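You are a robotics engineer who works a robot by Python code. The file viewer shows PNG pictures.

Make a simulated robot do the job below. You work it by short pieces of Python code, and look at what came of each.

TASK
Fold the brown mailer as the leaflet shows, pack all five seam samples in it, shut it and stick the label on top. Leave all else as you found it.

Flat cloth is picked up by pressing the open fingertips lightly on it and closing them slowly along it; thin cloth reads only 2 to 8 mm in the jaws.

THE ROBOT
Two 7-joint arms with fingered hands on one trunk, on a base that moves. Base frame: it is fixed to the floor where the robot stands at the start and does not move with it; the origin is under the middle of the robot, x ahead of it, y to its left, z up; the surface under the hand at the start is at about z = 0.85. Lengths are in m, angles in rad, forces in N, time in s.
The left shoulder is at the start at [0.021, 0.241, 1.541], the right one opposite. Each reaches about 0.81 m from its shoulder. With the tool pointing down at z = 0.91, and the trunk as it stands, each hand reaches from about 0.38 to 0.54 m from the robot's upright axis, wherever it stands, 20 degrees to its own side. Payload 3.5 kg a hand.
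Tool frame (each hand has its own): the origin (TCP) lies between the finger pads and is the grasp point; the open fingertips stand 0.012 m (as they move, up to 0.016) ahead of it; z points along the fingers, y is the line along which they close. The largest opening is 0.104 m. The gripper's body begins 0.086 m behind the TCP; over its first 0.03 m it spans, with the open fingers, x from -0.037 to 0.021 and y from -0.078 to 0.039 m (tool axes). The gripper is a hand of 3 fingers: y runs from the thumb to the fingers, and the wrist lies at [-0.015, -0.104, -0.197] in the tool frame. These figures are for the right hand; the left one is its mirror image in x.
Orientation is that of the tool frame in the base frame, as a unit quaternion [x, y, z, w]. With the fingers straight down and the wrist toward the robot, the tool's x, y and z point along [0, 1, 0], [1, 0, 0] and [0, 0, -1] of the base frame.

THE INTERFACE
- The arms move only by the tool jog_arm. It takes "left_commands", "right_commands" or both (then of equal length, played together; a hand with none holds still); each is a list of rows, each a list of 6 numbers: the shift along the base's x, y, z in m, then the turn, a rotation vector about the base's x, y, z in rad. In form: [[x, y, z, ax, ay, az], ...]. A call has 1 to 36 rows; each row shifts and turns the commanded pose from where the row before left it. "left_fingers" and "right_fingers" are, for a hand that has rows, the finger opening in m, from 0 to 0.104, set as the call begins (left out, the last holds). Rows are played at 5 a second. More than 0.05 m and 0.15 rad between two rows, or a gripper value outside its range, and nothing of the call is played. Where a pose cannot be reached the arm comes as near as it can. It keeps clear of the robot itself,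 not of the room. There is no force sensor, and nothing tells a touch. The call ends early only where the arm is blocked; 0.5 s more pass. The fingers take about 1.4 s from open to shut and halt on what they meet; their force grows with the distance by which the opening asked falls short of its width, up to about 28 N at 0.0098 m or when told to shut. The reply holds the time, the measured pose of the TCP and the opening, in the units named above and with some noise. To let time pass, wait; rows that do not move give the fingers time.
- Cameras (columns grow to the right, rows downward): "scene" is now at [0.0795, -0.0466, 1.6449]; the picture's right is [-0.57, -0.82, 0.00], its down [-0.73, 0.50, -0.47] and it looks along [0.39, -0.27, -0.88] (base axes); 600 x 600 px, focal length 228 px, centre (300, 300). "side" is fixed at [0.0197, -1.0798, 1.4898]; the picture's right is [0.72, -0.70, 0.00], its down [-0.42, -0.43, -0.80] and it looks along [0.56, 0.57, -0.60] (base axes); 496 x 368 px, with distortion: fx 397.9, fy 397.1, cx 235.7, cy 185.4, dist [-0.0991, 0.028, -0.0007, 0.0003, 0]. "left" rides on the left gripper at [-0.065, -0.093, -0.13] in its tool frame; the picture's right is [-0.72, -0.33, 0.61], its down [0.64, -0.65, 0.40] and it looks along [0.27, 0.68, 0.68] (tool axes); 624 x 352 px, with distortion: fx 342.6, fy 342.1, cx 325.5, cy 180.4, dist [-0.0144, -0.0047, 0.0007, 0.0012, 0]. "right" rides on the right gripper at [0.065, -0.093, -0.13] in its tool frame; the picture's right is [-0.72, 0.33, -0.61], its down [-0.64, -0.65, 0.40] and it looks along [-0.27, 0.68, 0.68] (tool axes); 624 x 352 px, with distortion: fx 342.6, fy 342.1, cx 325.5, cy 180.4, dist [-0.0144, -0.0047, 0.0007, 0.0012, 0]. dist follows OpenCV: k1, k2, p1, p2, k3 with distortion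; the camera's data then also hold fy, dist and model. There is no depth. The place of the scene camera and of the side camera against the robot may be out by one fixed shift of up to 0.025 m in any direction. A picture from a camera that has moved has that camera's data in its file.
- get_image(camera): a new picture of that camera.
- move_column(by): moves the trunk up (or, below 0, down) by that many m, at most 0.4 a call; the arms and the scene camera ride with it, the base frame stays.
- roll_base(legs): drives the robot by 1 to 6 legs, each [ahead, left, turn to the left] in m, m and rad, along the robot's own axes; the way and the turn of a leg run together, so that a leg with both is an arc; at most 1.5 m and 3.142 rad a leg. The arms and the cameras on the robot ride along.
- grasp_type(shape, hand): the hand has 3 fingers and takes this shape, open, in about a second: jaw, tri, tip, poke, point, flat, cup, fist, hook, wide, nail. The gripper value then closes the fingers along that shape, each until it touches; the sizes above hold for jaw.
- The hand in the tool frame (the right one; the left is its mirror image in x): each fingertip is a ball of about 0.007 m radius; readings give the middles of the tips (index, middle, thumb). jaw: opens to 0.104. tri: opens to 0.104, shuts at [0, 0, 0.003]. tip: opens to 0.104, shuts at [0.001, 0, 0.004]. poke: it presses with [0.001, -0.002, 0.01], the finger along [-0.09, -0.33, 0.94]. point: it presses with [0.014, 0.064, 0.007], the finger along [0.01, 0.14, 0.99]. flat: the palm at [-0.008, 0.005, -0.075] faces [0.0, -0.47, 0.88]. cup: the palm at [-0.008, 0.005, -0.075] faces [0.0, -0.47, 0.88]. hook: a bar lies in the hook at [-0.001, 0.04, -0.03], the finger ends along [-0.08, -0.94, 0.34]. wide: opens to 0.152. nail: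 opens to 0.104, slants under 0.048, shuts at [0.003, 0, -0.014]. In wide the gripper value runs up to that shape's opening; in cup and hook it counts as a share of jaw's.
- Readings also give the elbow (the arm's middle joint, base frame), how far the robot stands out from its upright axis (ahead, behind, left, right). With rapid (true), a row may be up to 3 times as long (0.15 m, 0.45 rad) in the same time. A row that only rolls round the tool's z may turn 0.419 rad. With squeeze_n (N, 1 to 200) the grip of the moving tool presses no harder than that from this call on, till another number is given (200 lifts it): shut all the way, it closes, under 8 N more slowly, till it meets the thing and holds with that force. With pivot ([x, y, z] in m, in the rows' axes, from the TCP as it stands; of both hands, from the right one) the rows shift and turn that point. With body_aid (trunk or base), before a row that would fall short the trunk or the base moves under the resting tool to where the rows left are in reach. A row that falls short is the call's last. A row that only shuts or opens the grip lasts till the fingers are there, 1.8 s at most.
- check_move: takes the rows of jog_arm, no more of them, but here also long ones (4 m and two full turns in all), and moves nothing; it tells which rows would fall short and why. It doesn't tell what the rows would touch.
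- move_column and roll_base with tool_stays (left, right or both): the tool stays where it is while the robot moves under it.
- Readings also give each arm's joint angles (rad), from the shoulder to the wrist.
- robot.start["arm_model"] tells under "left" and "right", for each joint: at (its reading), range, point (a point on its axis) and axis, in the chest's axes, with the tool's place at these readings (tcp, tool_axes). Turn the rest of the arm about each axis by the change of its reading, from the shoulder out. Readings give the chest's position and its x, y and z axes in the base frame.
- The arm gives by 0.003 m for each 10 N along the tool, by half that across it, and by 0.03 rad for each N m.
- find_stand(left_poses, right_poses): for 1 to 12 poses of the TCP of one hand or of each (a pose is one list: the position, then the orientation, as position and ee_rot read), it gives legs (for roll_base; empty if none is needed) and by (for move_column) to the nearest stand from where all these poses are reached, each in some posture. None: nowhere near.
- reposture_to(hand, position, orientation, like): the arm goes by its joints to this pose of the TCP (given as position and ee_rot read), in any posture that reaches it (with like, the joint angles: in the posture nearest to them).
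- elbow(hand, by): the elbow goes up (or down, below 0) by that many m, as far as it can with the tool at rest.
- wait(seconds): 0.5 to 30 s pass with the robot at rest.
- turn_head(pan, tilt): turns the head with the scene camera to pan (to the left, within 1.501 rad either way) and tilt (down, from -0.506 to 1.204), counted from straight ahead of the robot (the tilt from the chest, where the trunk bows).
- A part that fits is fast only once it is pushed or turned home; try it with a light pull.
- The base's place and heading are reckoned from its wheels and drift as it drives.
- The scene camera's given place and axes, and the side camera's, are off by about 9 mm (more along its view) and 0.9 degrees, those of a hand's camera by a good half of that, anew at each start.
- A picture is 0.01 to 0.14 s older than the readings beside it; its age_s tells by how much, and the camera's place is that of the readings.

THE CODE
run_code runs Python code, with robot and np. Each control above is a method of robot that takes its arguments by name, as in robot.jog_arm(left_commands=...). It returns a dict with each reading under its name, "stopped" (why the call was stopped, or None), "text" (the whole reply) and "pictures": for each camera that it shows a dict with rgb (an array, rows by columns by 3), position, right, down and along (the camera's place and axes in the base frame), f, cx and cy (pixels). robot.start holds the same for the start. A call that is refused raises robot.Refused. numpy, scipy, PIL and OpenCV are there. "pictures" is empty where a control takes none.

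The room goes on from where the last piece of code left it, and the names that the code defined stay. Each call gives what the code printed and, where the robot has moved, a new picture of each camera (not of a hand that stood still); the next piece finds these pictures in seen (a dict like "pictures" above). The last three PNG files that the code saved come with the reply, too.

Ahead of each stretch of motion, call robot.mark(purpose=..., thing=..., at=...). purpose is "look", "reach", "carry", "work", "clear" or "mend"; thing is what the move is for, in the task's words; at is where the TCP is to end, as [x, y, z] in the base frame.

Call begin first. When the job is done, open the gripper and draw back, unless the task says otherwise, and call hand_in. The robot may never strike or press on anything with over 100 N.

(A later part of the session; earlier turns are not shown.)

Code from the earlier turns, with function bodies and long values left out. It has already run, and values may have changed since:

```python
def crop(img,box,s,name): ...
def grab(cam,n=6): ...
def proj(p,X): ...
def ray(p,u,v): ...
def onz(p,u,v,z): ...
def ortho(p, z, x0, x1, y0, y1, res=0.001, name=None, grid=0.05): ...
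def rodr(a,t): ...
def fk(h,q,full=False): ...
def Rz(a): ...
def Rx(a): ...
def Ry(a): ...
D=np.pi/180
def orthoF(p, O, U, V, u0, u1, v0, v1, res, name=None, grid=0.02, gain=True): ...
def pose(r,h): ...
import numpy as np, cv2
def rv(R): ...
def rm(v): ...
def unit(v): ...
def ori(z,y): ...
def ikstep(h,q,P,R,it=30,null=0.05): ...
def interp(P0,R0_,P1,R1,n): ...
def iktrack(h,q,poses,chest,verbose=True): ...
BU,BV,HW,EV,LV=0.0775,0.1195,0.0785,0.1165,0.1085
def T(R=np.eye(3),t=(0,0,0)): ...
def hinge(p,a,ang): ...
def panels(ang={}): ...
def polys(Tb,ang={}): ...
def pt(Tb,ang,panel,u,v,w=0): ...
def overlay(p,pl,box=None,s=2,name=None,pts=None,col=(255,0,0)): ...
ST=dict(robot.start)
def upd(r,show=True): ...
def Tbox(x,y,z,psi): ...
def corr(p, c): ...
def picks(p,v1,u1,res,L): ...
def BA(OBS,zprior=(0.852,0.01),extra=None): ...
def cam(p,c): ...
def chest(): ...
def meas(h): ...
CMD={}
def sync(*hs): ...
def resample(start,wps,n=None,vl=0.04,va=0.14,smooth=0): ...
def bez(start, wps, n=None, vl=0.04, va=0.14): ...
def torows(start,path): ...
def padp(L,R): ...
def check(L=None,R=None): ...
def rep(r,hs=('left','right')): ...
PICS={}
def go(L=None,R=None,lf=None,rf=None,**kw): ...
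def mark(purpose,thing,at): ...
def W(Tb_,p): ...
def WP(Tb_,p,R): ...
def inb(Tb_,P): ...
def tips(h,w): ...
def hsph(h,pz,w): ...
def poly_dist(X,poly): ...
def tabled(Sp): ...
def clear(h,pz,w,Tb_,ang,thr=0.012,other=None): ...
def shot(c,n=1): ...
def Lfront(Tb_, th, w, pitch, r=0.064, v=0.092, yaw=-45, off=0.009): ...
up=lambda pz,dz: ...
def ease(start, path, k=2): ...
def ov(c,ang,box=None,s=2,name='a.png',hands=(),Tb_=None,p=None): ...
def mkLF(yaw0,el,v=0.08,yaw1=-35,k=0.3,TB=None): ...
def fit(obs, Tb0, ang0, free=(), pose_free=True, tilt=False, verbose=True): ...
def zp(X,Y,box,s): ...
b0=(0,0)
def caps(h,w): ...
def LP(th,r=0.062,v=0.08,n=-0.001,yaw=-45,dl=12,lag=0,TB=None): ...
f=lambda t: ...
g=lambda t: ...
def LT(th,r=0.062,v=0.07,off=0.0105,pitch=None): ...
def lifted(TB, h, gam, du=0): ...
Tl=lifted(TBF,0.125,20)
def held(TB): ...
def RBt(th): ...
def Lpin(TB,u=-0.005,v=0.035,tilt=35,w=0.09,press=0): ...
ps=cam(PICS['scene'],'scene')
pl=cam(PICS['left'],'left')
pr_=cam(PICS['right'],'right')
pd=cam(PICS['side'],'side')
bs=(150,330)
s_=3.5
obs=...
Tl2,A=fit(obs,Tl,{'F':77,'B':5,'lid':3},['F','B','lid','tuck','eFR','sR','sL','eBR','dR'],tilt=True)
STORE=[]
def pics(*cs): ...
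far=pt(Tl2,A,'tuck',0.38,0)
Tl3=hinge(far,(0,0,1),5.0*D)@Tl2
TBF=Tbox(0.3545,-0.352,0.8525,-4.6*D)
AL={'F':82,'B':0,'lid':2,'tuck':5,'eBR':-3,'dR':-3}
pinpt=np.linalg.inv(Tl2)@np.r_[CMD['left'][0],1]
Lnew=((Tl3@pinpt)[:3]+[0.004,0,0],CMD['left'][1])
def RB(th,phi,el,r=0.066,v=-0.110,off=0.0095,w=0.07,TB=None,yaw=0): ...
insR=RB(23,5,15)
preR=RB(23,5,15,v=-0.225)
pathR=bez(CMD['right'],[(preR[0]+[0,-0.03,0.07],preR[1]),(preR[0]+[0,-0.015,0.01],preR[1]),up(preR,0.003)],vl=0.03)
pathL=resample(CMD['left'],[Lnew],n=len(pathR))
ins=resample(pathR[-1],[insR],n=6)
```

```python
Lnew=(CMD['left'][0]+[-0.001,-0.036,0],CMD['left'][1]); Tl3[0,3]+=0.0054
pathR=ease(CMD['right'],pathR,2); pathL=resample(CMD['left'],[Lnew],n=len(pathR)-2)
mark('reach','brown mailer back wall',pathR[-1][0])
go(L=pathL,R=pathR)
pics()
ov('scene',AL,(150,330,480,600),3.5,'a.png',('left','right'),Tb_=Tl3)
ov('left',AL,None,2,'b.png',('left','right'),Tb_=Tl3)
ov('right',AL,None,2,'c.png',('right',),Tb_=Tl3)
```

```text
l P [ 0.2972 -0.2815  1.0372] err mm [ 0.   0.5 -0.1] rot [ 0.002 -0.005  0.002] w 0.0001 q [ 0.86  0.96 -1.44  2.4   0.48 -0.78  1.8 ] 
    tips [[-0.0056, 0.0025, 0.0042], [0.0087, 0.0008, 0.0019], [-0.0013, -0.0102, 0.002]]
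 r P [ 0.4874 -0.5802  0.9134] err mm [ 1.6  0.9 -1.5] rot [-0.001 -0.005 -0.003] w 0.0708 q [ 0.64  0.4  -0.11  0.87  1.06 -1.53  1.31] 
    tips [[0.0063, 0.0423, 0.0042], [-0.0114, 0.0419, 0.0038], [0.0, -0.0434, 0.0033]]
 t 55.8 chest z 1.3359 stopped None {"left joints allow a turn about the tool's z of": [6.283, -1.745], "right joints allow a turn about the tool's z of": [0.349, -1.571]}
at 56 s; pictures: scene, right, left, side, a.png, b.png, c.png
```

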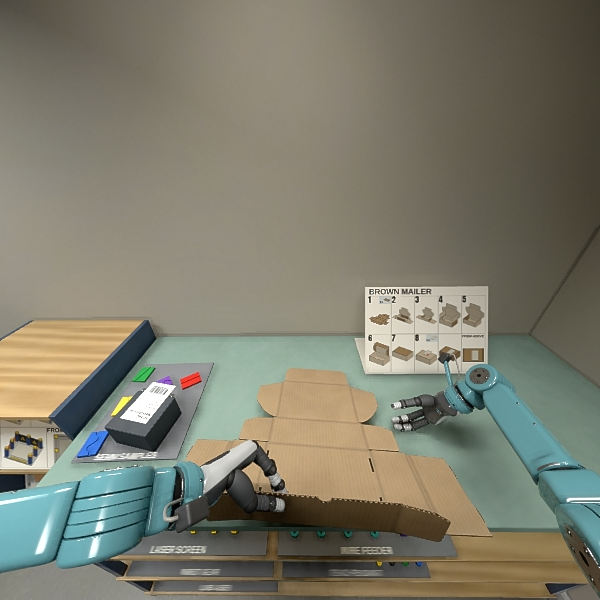

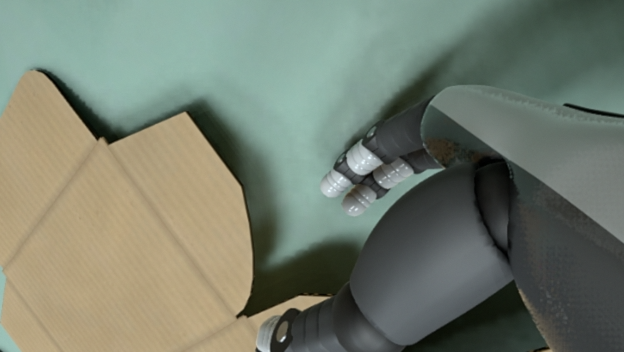

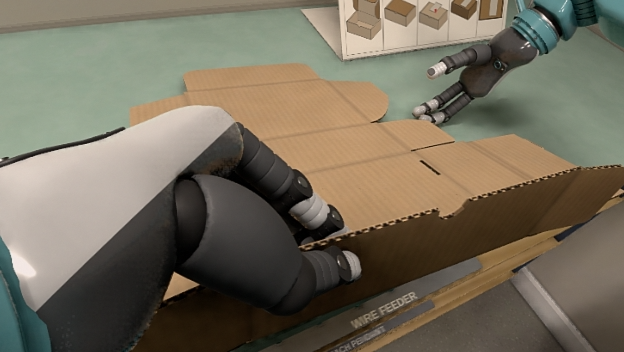

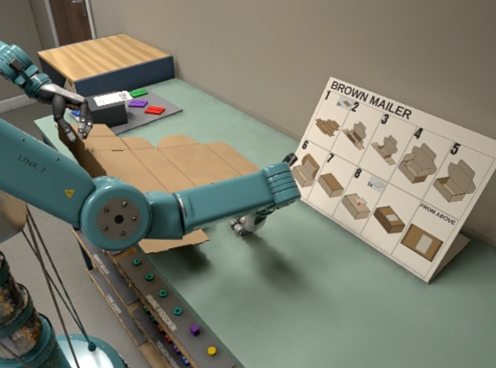

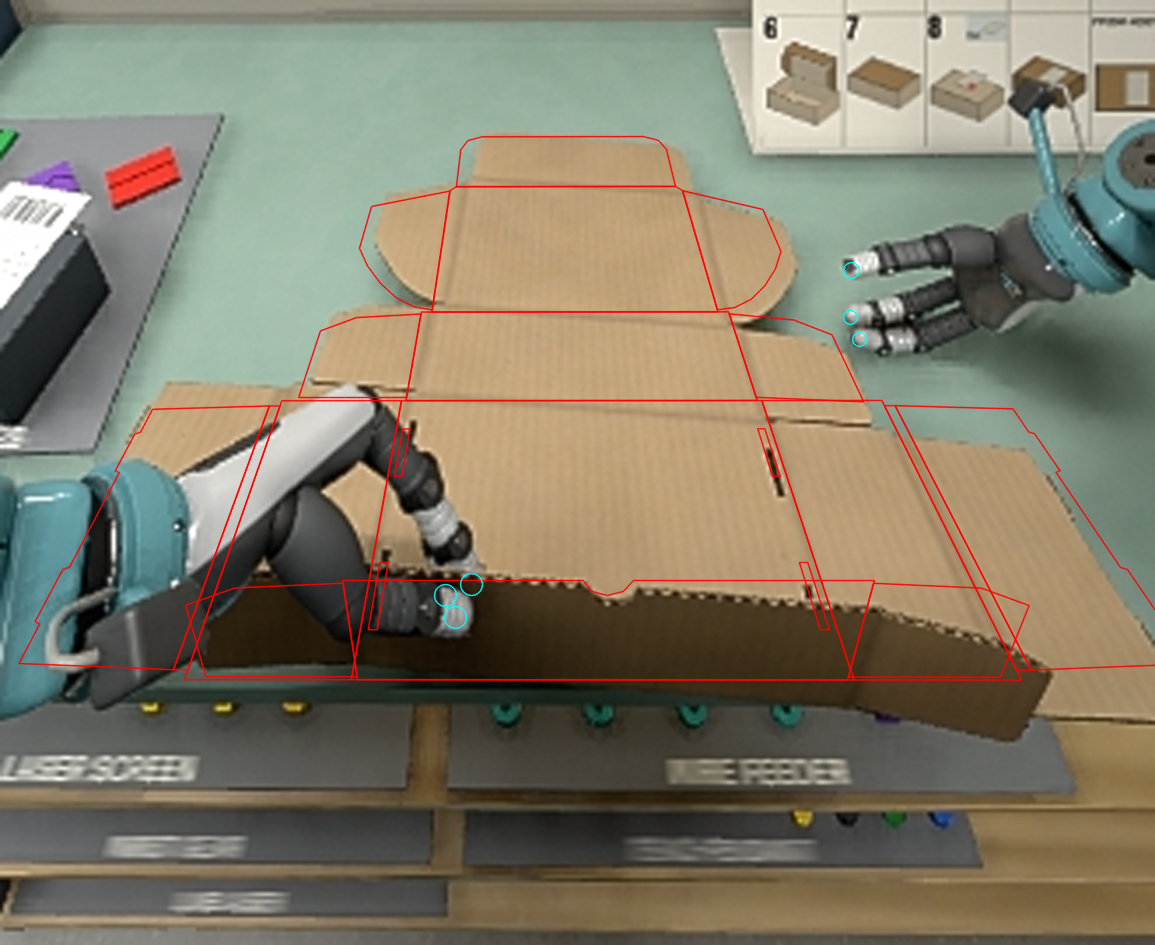

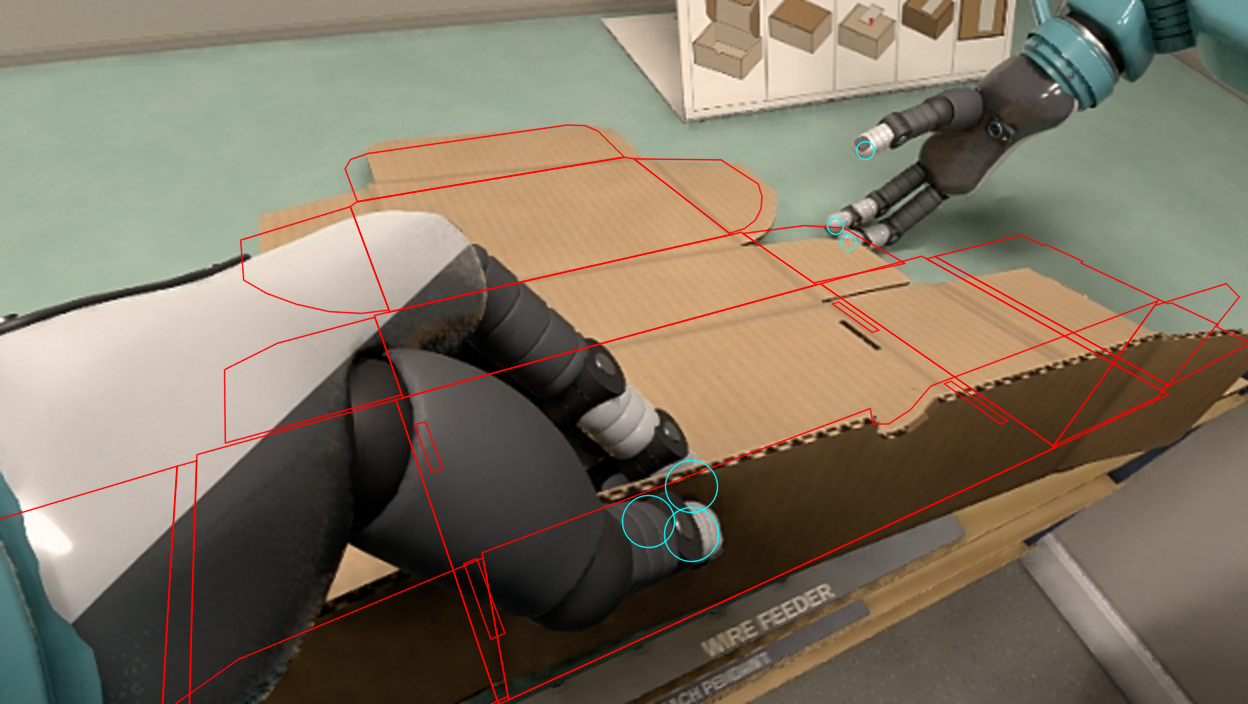

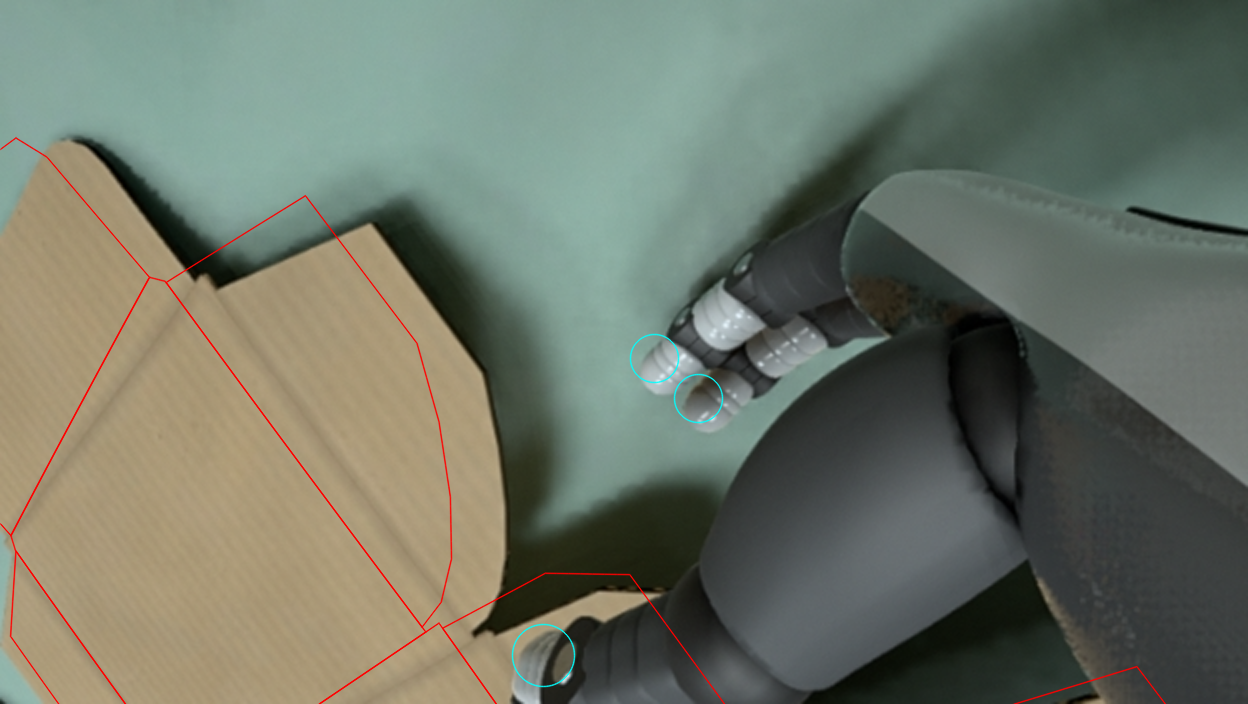

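```python
def cams(): return [cam(PICS[c],c) for c in ('scene','left','right','side')]
ps,pl,pr_,pd=cams();bs=(150,330);s_=3.5
obs=[(ps,zp(166,382,bs,s_),'iL',(0.071,0.282)),(ps,zp(1025,450,bs,s_),'iR',(0.071,-0.282)),(ps,zp(445,303,bs,s_),'B',(0.157,0.1085)),(ps,zp(735,324,bs,s_),'B',(0.157,-0.1085)),(ps,zp(767,419,bs,s_),'base',(0.079,-0.1165)),(ps,zp(414,390,bs,s_),'base',(0.079,0.1165)),(ps,zp(774,472,bs,s_),'base',(0.0405,-0.113)),(ps,zp(870,425,bs,s_),'eBR',(0.08,-0.1885)),
(ps,zp(612,590,bs,s_),'F',(-0.156,0)),(ps,zp(878,608,bs,s_),'F',(-0.156,-0.1165)),(ps,zp(852,709,bs,s_),'base',(-0.0785,-0.1165)),
(pr_,zp(474,634,b0,2),'B',(0.157,-0.1085)),(pr_,zp(197,279,b0,2),'lid',(0.3075,-0.103)),(pr_,zp(10,541,b0,2),'lid',(0.3075,0.103)),(pr_,zp(600,590,b0,2),'eBR',(0.1505,-0.1645)),(pr_,zp(372,224,b0,2),'dR',(0.279,-0.1775)),(pr_,zp(485,374,b0,2),'dR',(0.225,-0.1775)),
(pl,zp(860,335,b0,2),'base',(0.0405,-0.113)),(pl,zp(905,410,b0,2),'F',(-0.156,0)),(pl,zp(823,301,b0,2),'base',(0.079,-0.1165)),(pl,zp(908,283,b0,2),'eBR',(0.08,-0.1885)),(pl,zp(745,244,b0,2),'B',(0.157,-0.1085)),(pl,zp(1029,268,b0,2),'iR',(0.071,-0.282)),(pd,np.array([208,238.]),'iR',(0.071,-0.282))]
Tl4,AL=fit(obs,Tl3,{'F':80,'B':2,'lid':2},['F','B','lid','sR'],tilt=True)
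print('roll',np.arcsin(Tl4[2,1])/D)
for n,pan,uv in [('ear tip low','eBR',(0.08,-0.1885)),('ear tip','eBR',(0.1375,-0.1885)),('wall corner','B',(0.145,-0.1165)),('dust','dR',(0.19,-0.155)),('wing','sR',(0.0775,-0.199)),('wing end','iR',(0.071,-0.282)),('far','tuck',(0.38,0)),('front','base',(-0.0775,0))]:
    print(n,pt(Tl4,AL,pan,*uv).round(4))
for b in ins: print(b[0].round(3),clear('right',b,0.07,Tl4,AL,thr=0.025))
ov('scene',AL,(150,330,480,600),3.5,'a.png',('left','right'),Tb_=Tl4)
ov('right',AL,None,2,'c.png',('right',),Tb_=Tl4)
```

```text
pos [ 0.3446 -0.3503  0.9556] yaw -7.0 tilt [ 0.281 -0.083  0.956] {'F': 84.7, 'B': -4.2, 'lid': 6.9, 'sR': -0.7} res [3.7 1.5 3.6 4.2 1.8 2.4 1.7 1.1 2.1 1.7 4.8 2.3 2.8 2.5 1.4 4.4 5.4 2.6
 2.  1.5 5.9 5.3 3.3 0.8]
roll 2.6368147385728795
ear tip low [ 0.3949 -0.5462  0.9236]
ear tip [ 0.4481 -0.5526  0.903 ]
wall corner [ 0.4649 -0.4822  0.9036]
dust [ 0.5026 -0.5256  0.8896]
wing [ 0.3909 -0.5563  0.9232]
wing end [ 0.3731 -0.6375  0.9204]
far [ 0.7065 -0.3952  0.8502]
front [ 0.271  -0.3412  0.978 ]
[ 0.487 -0.562  0.914] {'table': '9(y51,z-10)'}
[ 0.489 -0.543  0.914] {'dR': '16(y41,z4)', 'table': '8(y51,z-10)'}
[ 0.49  -0.524  0.913] {'dR': '10(y41,z4)', 'table': '8(y51,z-10)'}
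[ 0.492 -0.505  0.913] {'dR': '8(y47,z-20)', 'table': '7(y51,z-10)'}
[ 0.494 -0.486  0.912] {'lid': '18(y41,z4)', 'eBR': '19(y22,z-85)', 'dR': '1(y46,z-41)', 'table': '7(y51,z-10)'}
[ 0.495 -0.466  0.912] {'lid': '14(y43,z0)', 'eBR': '11(y22,z-85)', 'dR': '-7(y41,z-52)', 'table': '6(y51,z-10)'}
at 56 s; pictures: a.png, c.png
```

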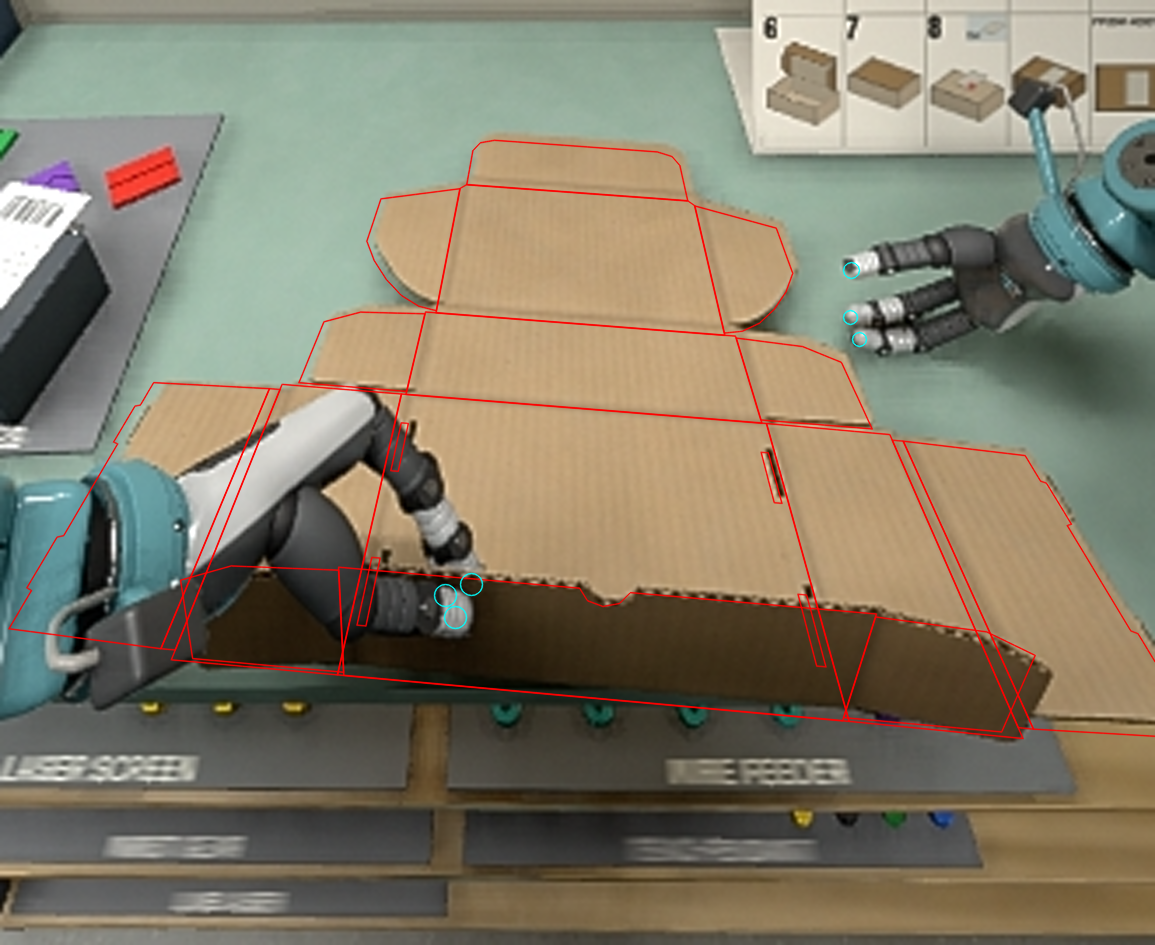

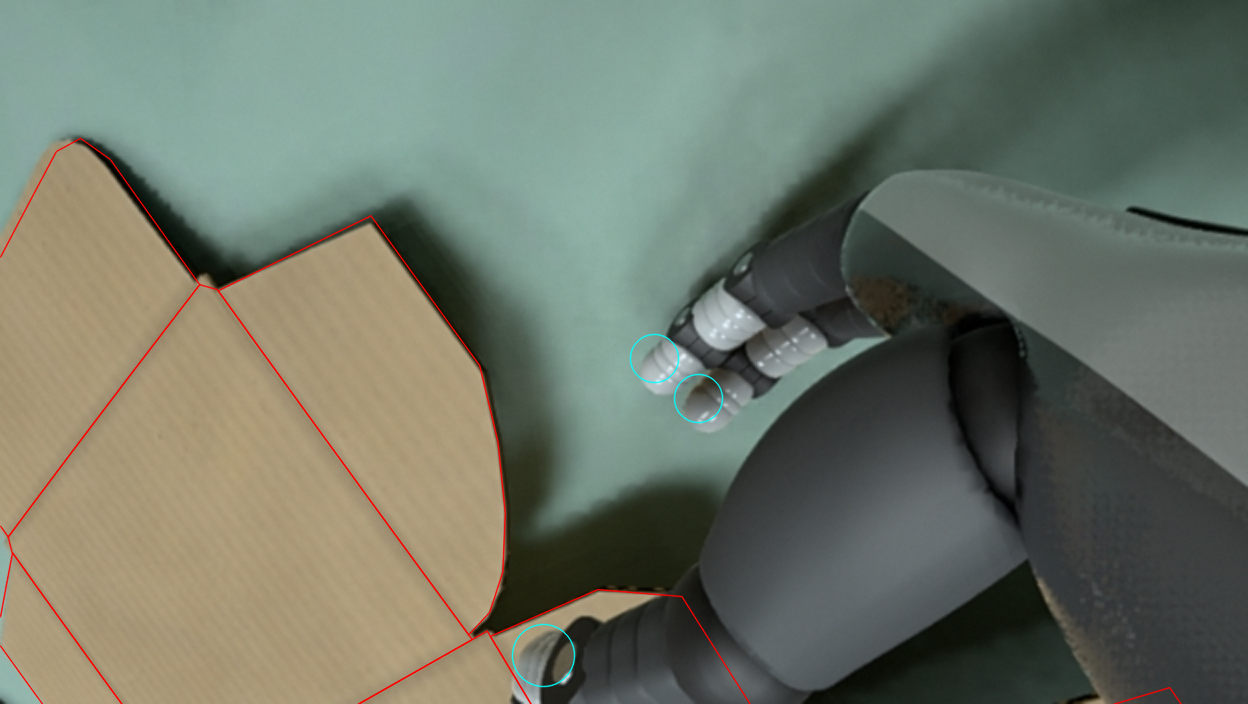

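```python
sh=np.array([-0.024,-0.008,0])
insR0=(insR[0]+sh,insR[1])
pathR=bez(CMD['right'],[(CMD['right'][0]+[-0.02,0.03,0],insR[1]),insR0],n=6)
for b in pathR: print(b[0].round(3),clear('right',b,0.07,Tl4,AL,thr=0.025))
Ldown=held(TBF@T(t=(0,0,0.004))); Ldown=(Ldown[0],Rz(2.0*D)@Ldown[1])
pathL=ease(CMD['left'],resample(CMD['left'],[Ldown],n=8),1)
pathR2=resample(pathR[-1],[(insR0[0]+[0.016,0.005,0],insR[1]),insR],n=6)
if check(L=[CMD['left']]*6+pathL,R=pathR+pathR2):
    mark('reach','brown mailer back wall',insR0[0])
    ok=go(R=pathR)
pics('scene','right','left')
ov('scene',AL,(150,330,480,600),3.5,'a.png',('left','right'),Tb_=Tl4)
ov('right',AL,None,2,'c.png',('right',),Tb_=Tl4)
```

```text
[ 0.478 -0.565  0.915] {'table': '9(y51,z-10)'}
[ 0.473 -0.547  0.914] {'table': '9(y51,z-10)'}
[ 0.471 -0.529  0.914] {'eBR': '21(y41,z4)', 'dR': '22(y41,z4)', 'table': '8(y51,z-10)'}
[ 0.47  -0.511  0.913] {'eBR': '21(y45,z-55)', 'dR': '17(y41,z4)', 'table': '7(y51,z-10)'}
[ 0.47  -0.493  0.913] {'eBR': '9(y39,z-64)', 'dR': '17(y47,z-20)', 'table': '7(y51,z-10)'}
[ 0.471 -0.474  0.912] {'B': '22(y41,z4)', 'lid': '20(y41,z4)', 'eBR': '-1(y22,z-85)', 'dR': '11(y43,z-46)', 'table': '6(y51,z-10)'}
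check(15 rows/1): every row is in reach
 r P [ 0.4699 -0.4748  0.9115] err mm [-1.1 -0.4 -0.4] rot [-0.002 -0.005 -0.003] w 0.0708 q [ 0.47  0.26 -0.17  1.22  0.97 -1.49  1.58] 
    tips [[0.0063, 0.0423, 0.0042], [-0.0114, 0.0419, 0.0038], [0.0, -0.0434, 0.0033]]
 t 57.4 chest z 1.3359 stopped None {"right joints allow a turn about the tool's z of": [0.698, -1.92]}
at 57 s; pictures: scene, right, side, a.png, c.png
```

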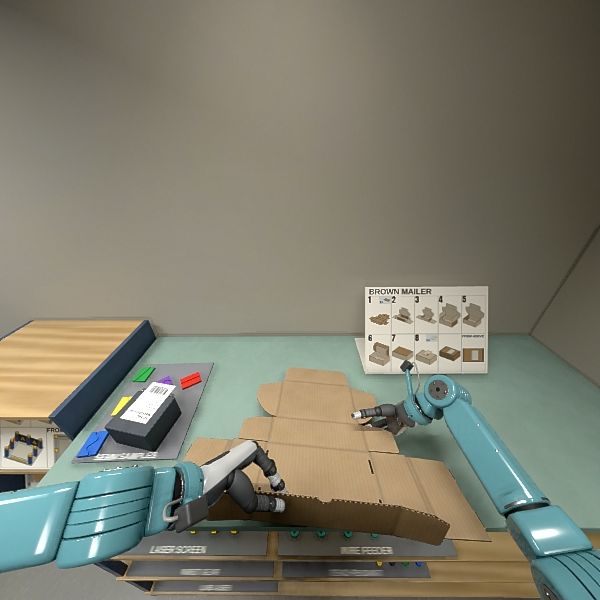

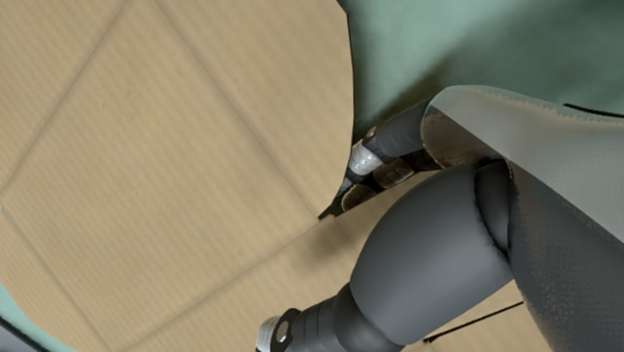

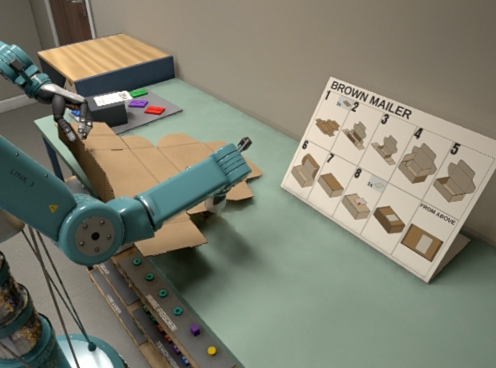

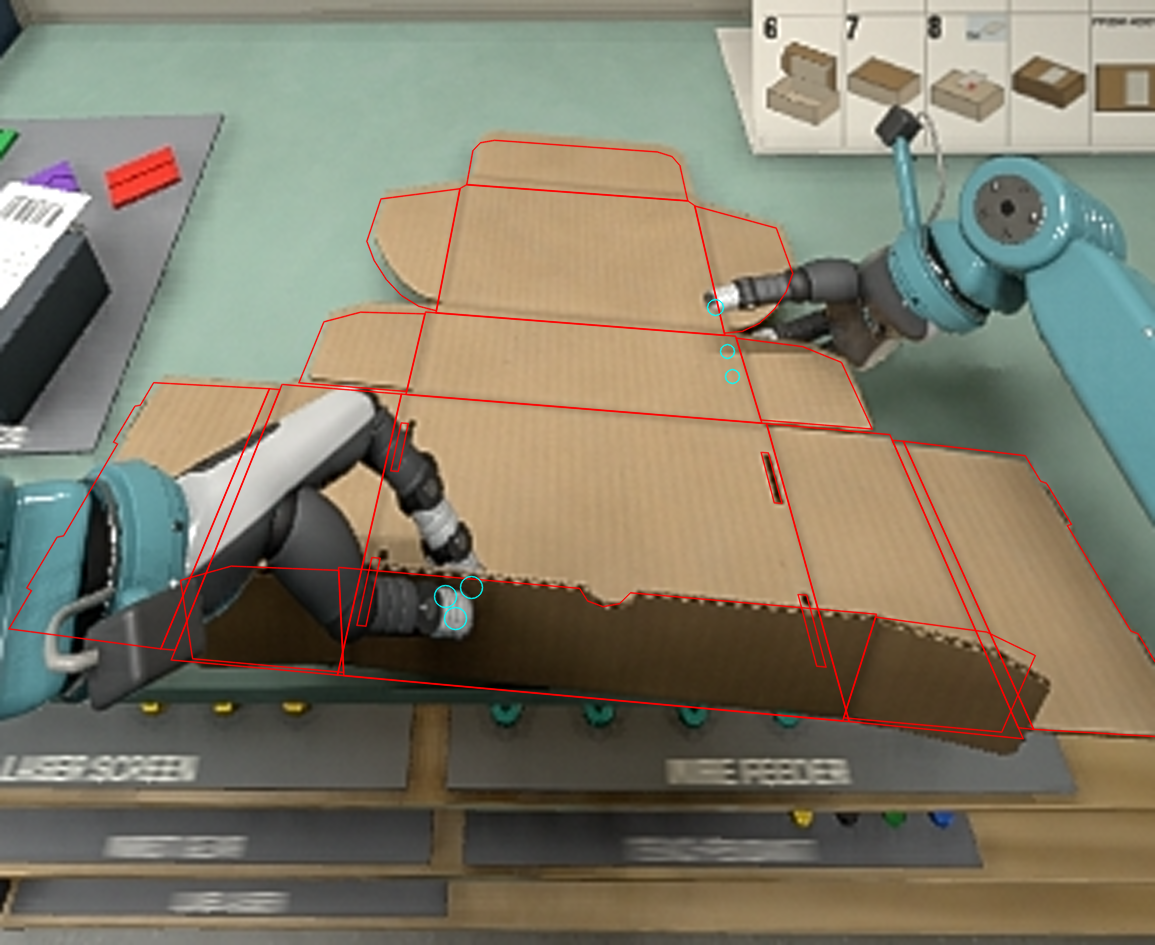

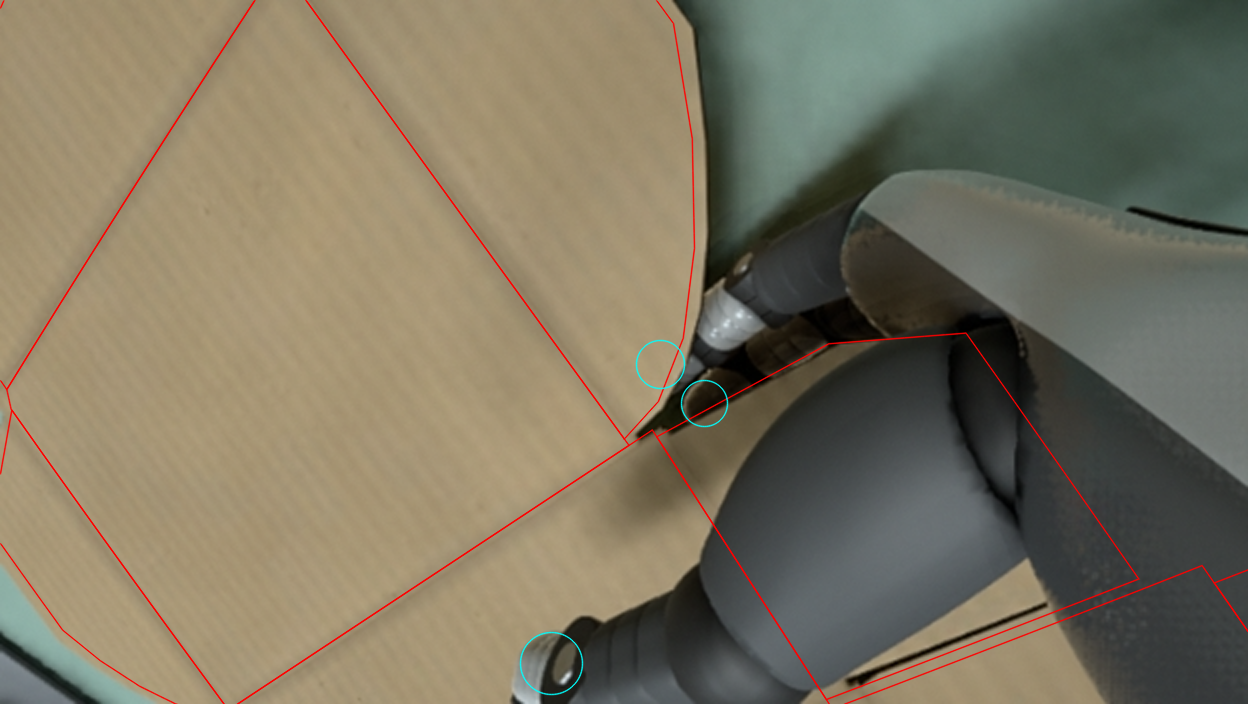

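```python
pathR2=resample(CMD['right'],[(insR0[0]+[0.020,0.004,0],insR[1])],n=6)
mark('carry','brown mailer',Ldown[0])
go(L=pathL,R=pathR2)
pics()
A={'F':77,'B':20}
ov('scene',A,(150,330,480,600),3.5,'a.png',('left','right'),Tb_=TBF)
ov('left',A,None,2,'b.png',('left','right'),Tb_=TBF)
ov('right',A,None,2,'c.png',('right',),Tb_=TBF)
```

```text
l P [ 0.2733 -0.2764  0.9153] err mm [-1.2 -0.1 -1.8] rot [ 0.001  0.002 -0.003] w 0.0001 q [ 0.24  0.86 -1.3   2.12 -0.55 -0.52  2.01] 
    tips [[-0.0054, 0.0017, 0.0045], [0.0104, 0.0013, 0.0019], [-0.0021, -0.0104, 0.0017]]
 r P [ 0.4913 -0.4713  0.911 ] err mm [ 0.3 -0.9 -0.9] rot [ 0.001 -0.005 -0.001] w 0.0708 q [ 0.55  0.24 -0.18  1.09  0.96 -1.47  1.54] 
    tips [[0.0063, 0.0423, 0.0042], [-0.0111, 0.0415, 0.0029], [0.0, -0.0434, 0.0033]]
 t 59.7 chest z 1.3347 stopped None {"left joints allow a turn about the tool's z of": [5.061, -2.269], "right joints allow a turn about the tool's z of": [0.524, -1.745]}
at 60 s; pictures: scene, right, left, side, a.png, b.png, c.png
```

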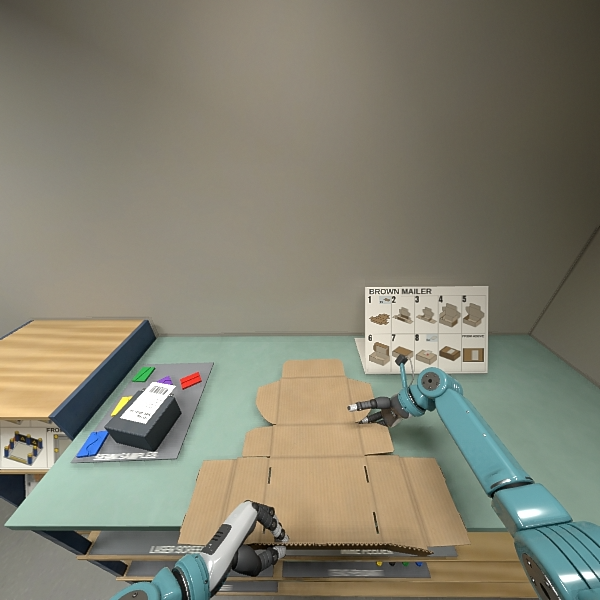

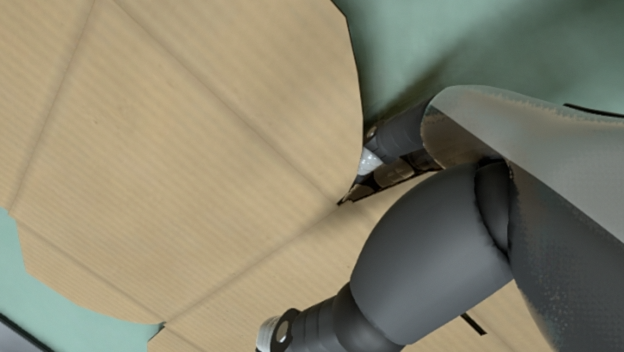

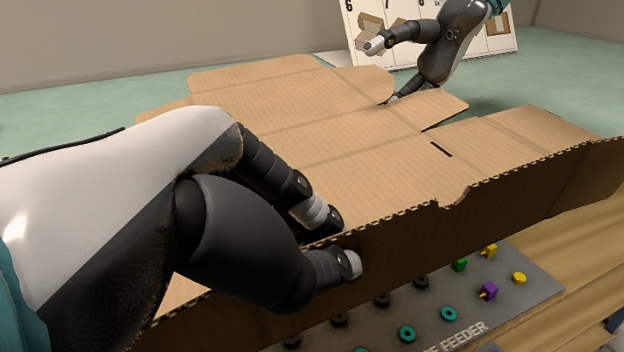

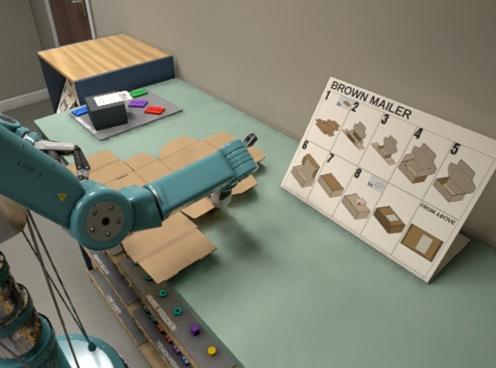

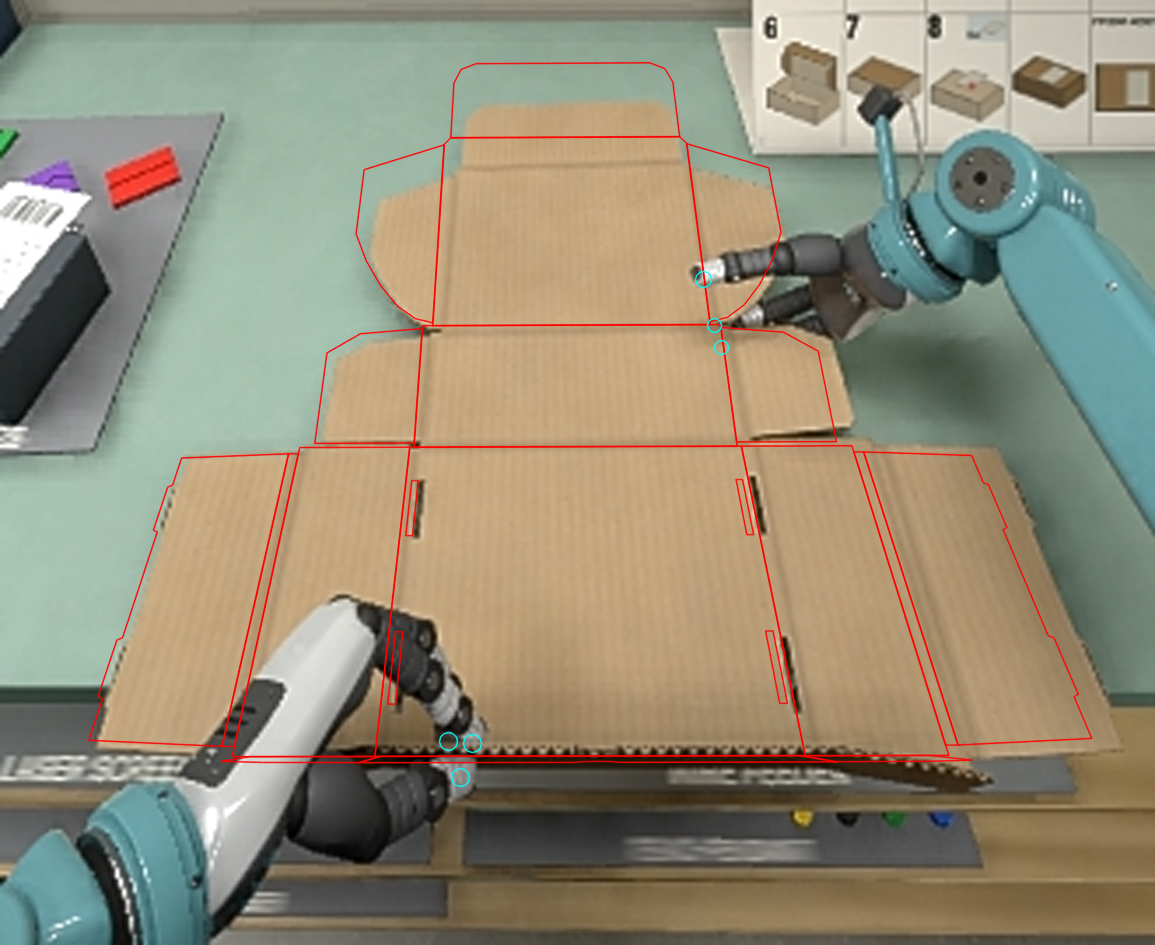

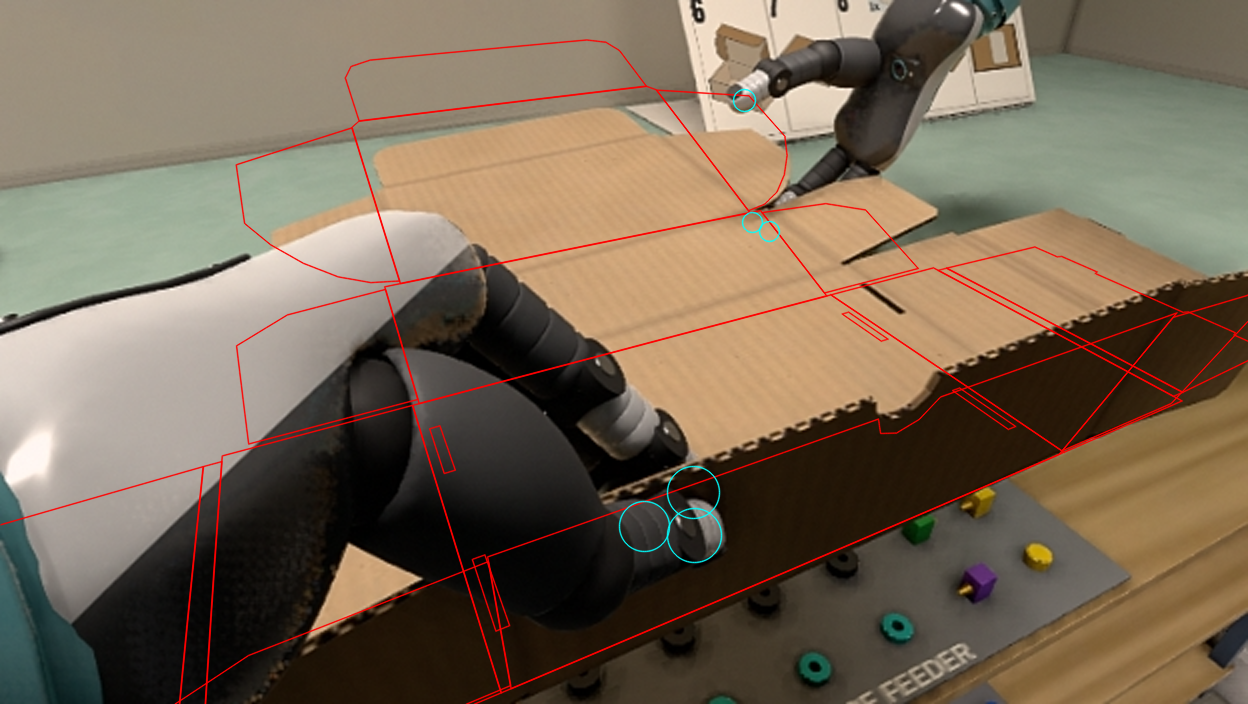

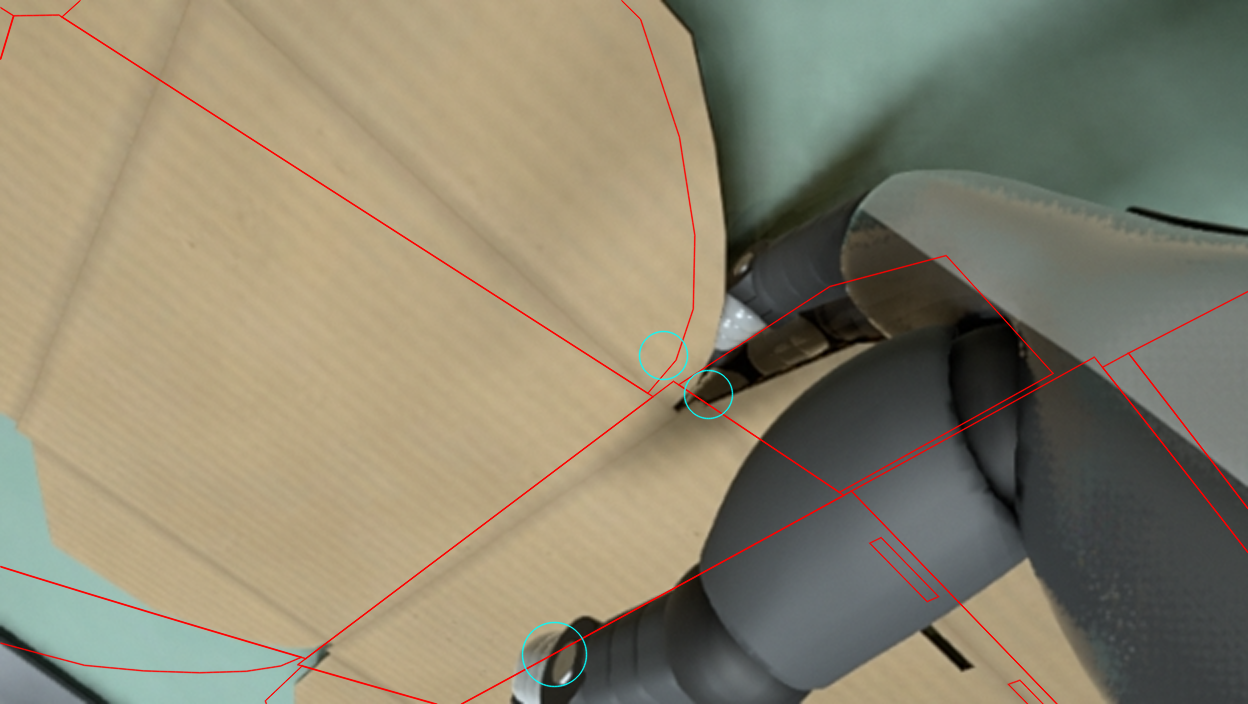

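```python
TBF=Tbox(0.3535,-0.355,0.8525,-4.5*D)
LPIN=Lpin(TBF,u=-0.004,v=0.022,tilt=35)
a0=CMD['left']; A={'F':80,'B':20}
hi=(a0[0]+[-0.005,0.008,0.06],a0[1])
pathL=[a0,up(a0,0.015)]+bez(up(a0,0.015),[hi,(LPIN[0]+[-0.04,0.01,0.15],rm(0.7*rv(LPIN[1]@a0[1].T))@a0[1]),(LPIN[0]+[-0.01,0,0.09],LPIN[1]),up(LPIN,0.025)],vl=0.03,va=0.145)
dn=[up(LPIN,d) for d in (0.014,0.005,-0.002,-0.007)]
print(len(pathL));check(L=pathL+dn)
for i,b in enumerate(pathL+dn): print(b[0].round(3),clear('left',b,min(0.09,0.015*i+0.01),TBF,A,thr=0.02,other=hsph('right',meas('right'),0.07)))
```

```text
16
check(20 rows/1): every row is in reach
[ 0.274 -0.276  0.917] {'F': '1(y-13,z3)'}
[ 0.274 -0.276  0.932] {'F': '6(y-20,z2)'}
[ 0.276 -0.278  0.954] {'F': '16(y-27,z3)'}
[ 0.28  -0.282  0.964] {}
[ 0.285 -0.287  0.971] {}
[ 0.29  -0.292  0.975] {}
[ 0.295 -0.297  0.978] {}
[ 0.3   -0.302  0.979] {'F': '19(y-52,z2)'}
[ 0.305 -0.306  0.978] {}
[ 0.311 -0.311  0.976] {}
[ 0.317 -0.316  0.973] {}
[ 0.323 -0.32   0.966] {}
[ 0.33  -0.325  0.957] {}
[ 0.337 -0.329  0.943] {}
[ 0.346 -0.332  0.918] {}
[ 0.352 -0.333  0.89 ] {}
[ 0.352 -0.333  0.879] {'base': '14(y51,z3)', 'F': '16(y-3,z-97)', 'table': '16(y51,z3)'}
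[ 0.352 -0.333  0.87 ] {'base': '5(y51,z3)', 'F': '10(y-19,z-105)', 'table': '7(y51,z3)'}
[ 0.352 -0.333  0.863] {'base': '-1(y51,z3)', 'F': '5(y-28,z-109)', 'eFL': '15(y-86,z-138)', 'table': '0(y51,z3)'}
[ 0.352 -0.333  0.858] {'base': '-6(y51,z3)', 'F': '1(y-36,z-113)', 'eFL': '12(y-83,z-138)', 'table': '-4(y51,z3)'}
at 60 s; pictures: scene, side
```

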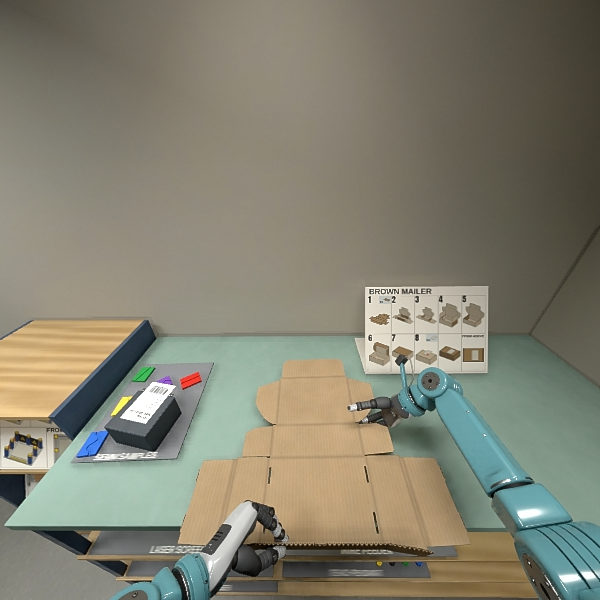

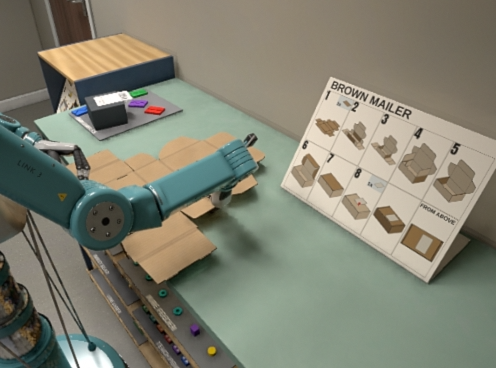

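```python
mark('reach','brown mailer floor',LPIN[0])
go(L=[a0]+pathL,lf=0.09)
pics()
A={'F':77,'B':15}
ov('scene',A,(150,330,480,600),3.5,'a.png',('left','right'),Tb_=TBF)
ov('left',A,None,2,'b.png',('left','right'),Tb_=TBF)
```

```text
l P [ 0.3515 -0.3332  0.8905] err mm [-0.2 -0.1  0.9] rot [ 0.004 -0.005 -0.001] w 0.0899 q [ 1.11  0.44 -2.04  1.91 -0.14 -0.72  0.59] 
    tips [[-0.0064, 0.0516, 0.004], [0.0114, 0.0523, 0.0037], [0.0001, -0.0527, 0.0031]]
 t 64.9 chest z 1.3349 stopped None {"left joints allow a turn about the tool's z of": [0.873, -2.269]}
at 65 s; pictures: scene, left, side, a.png, b.png
```

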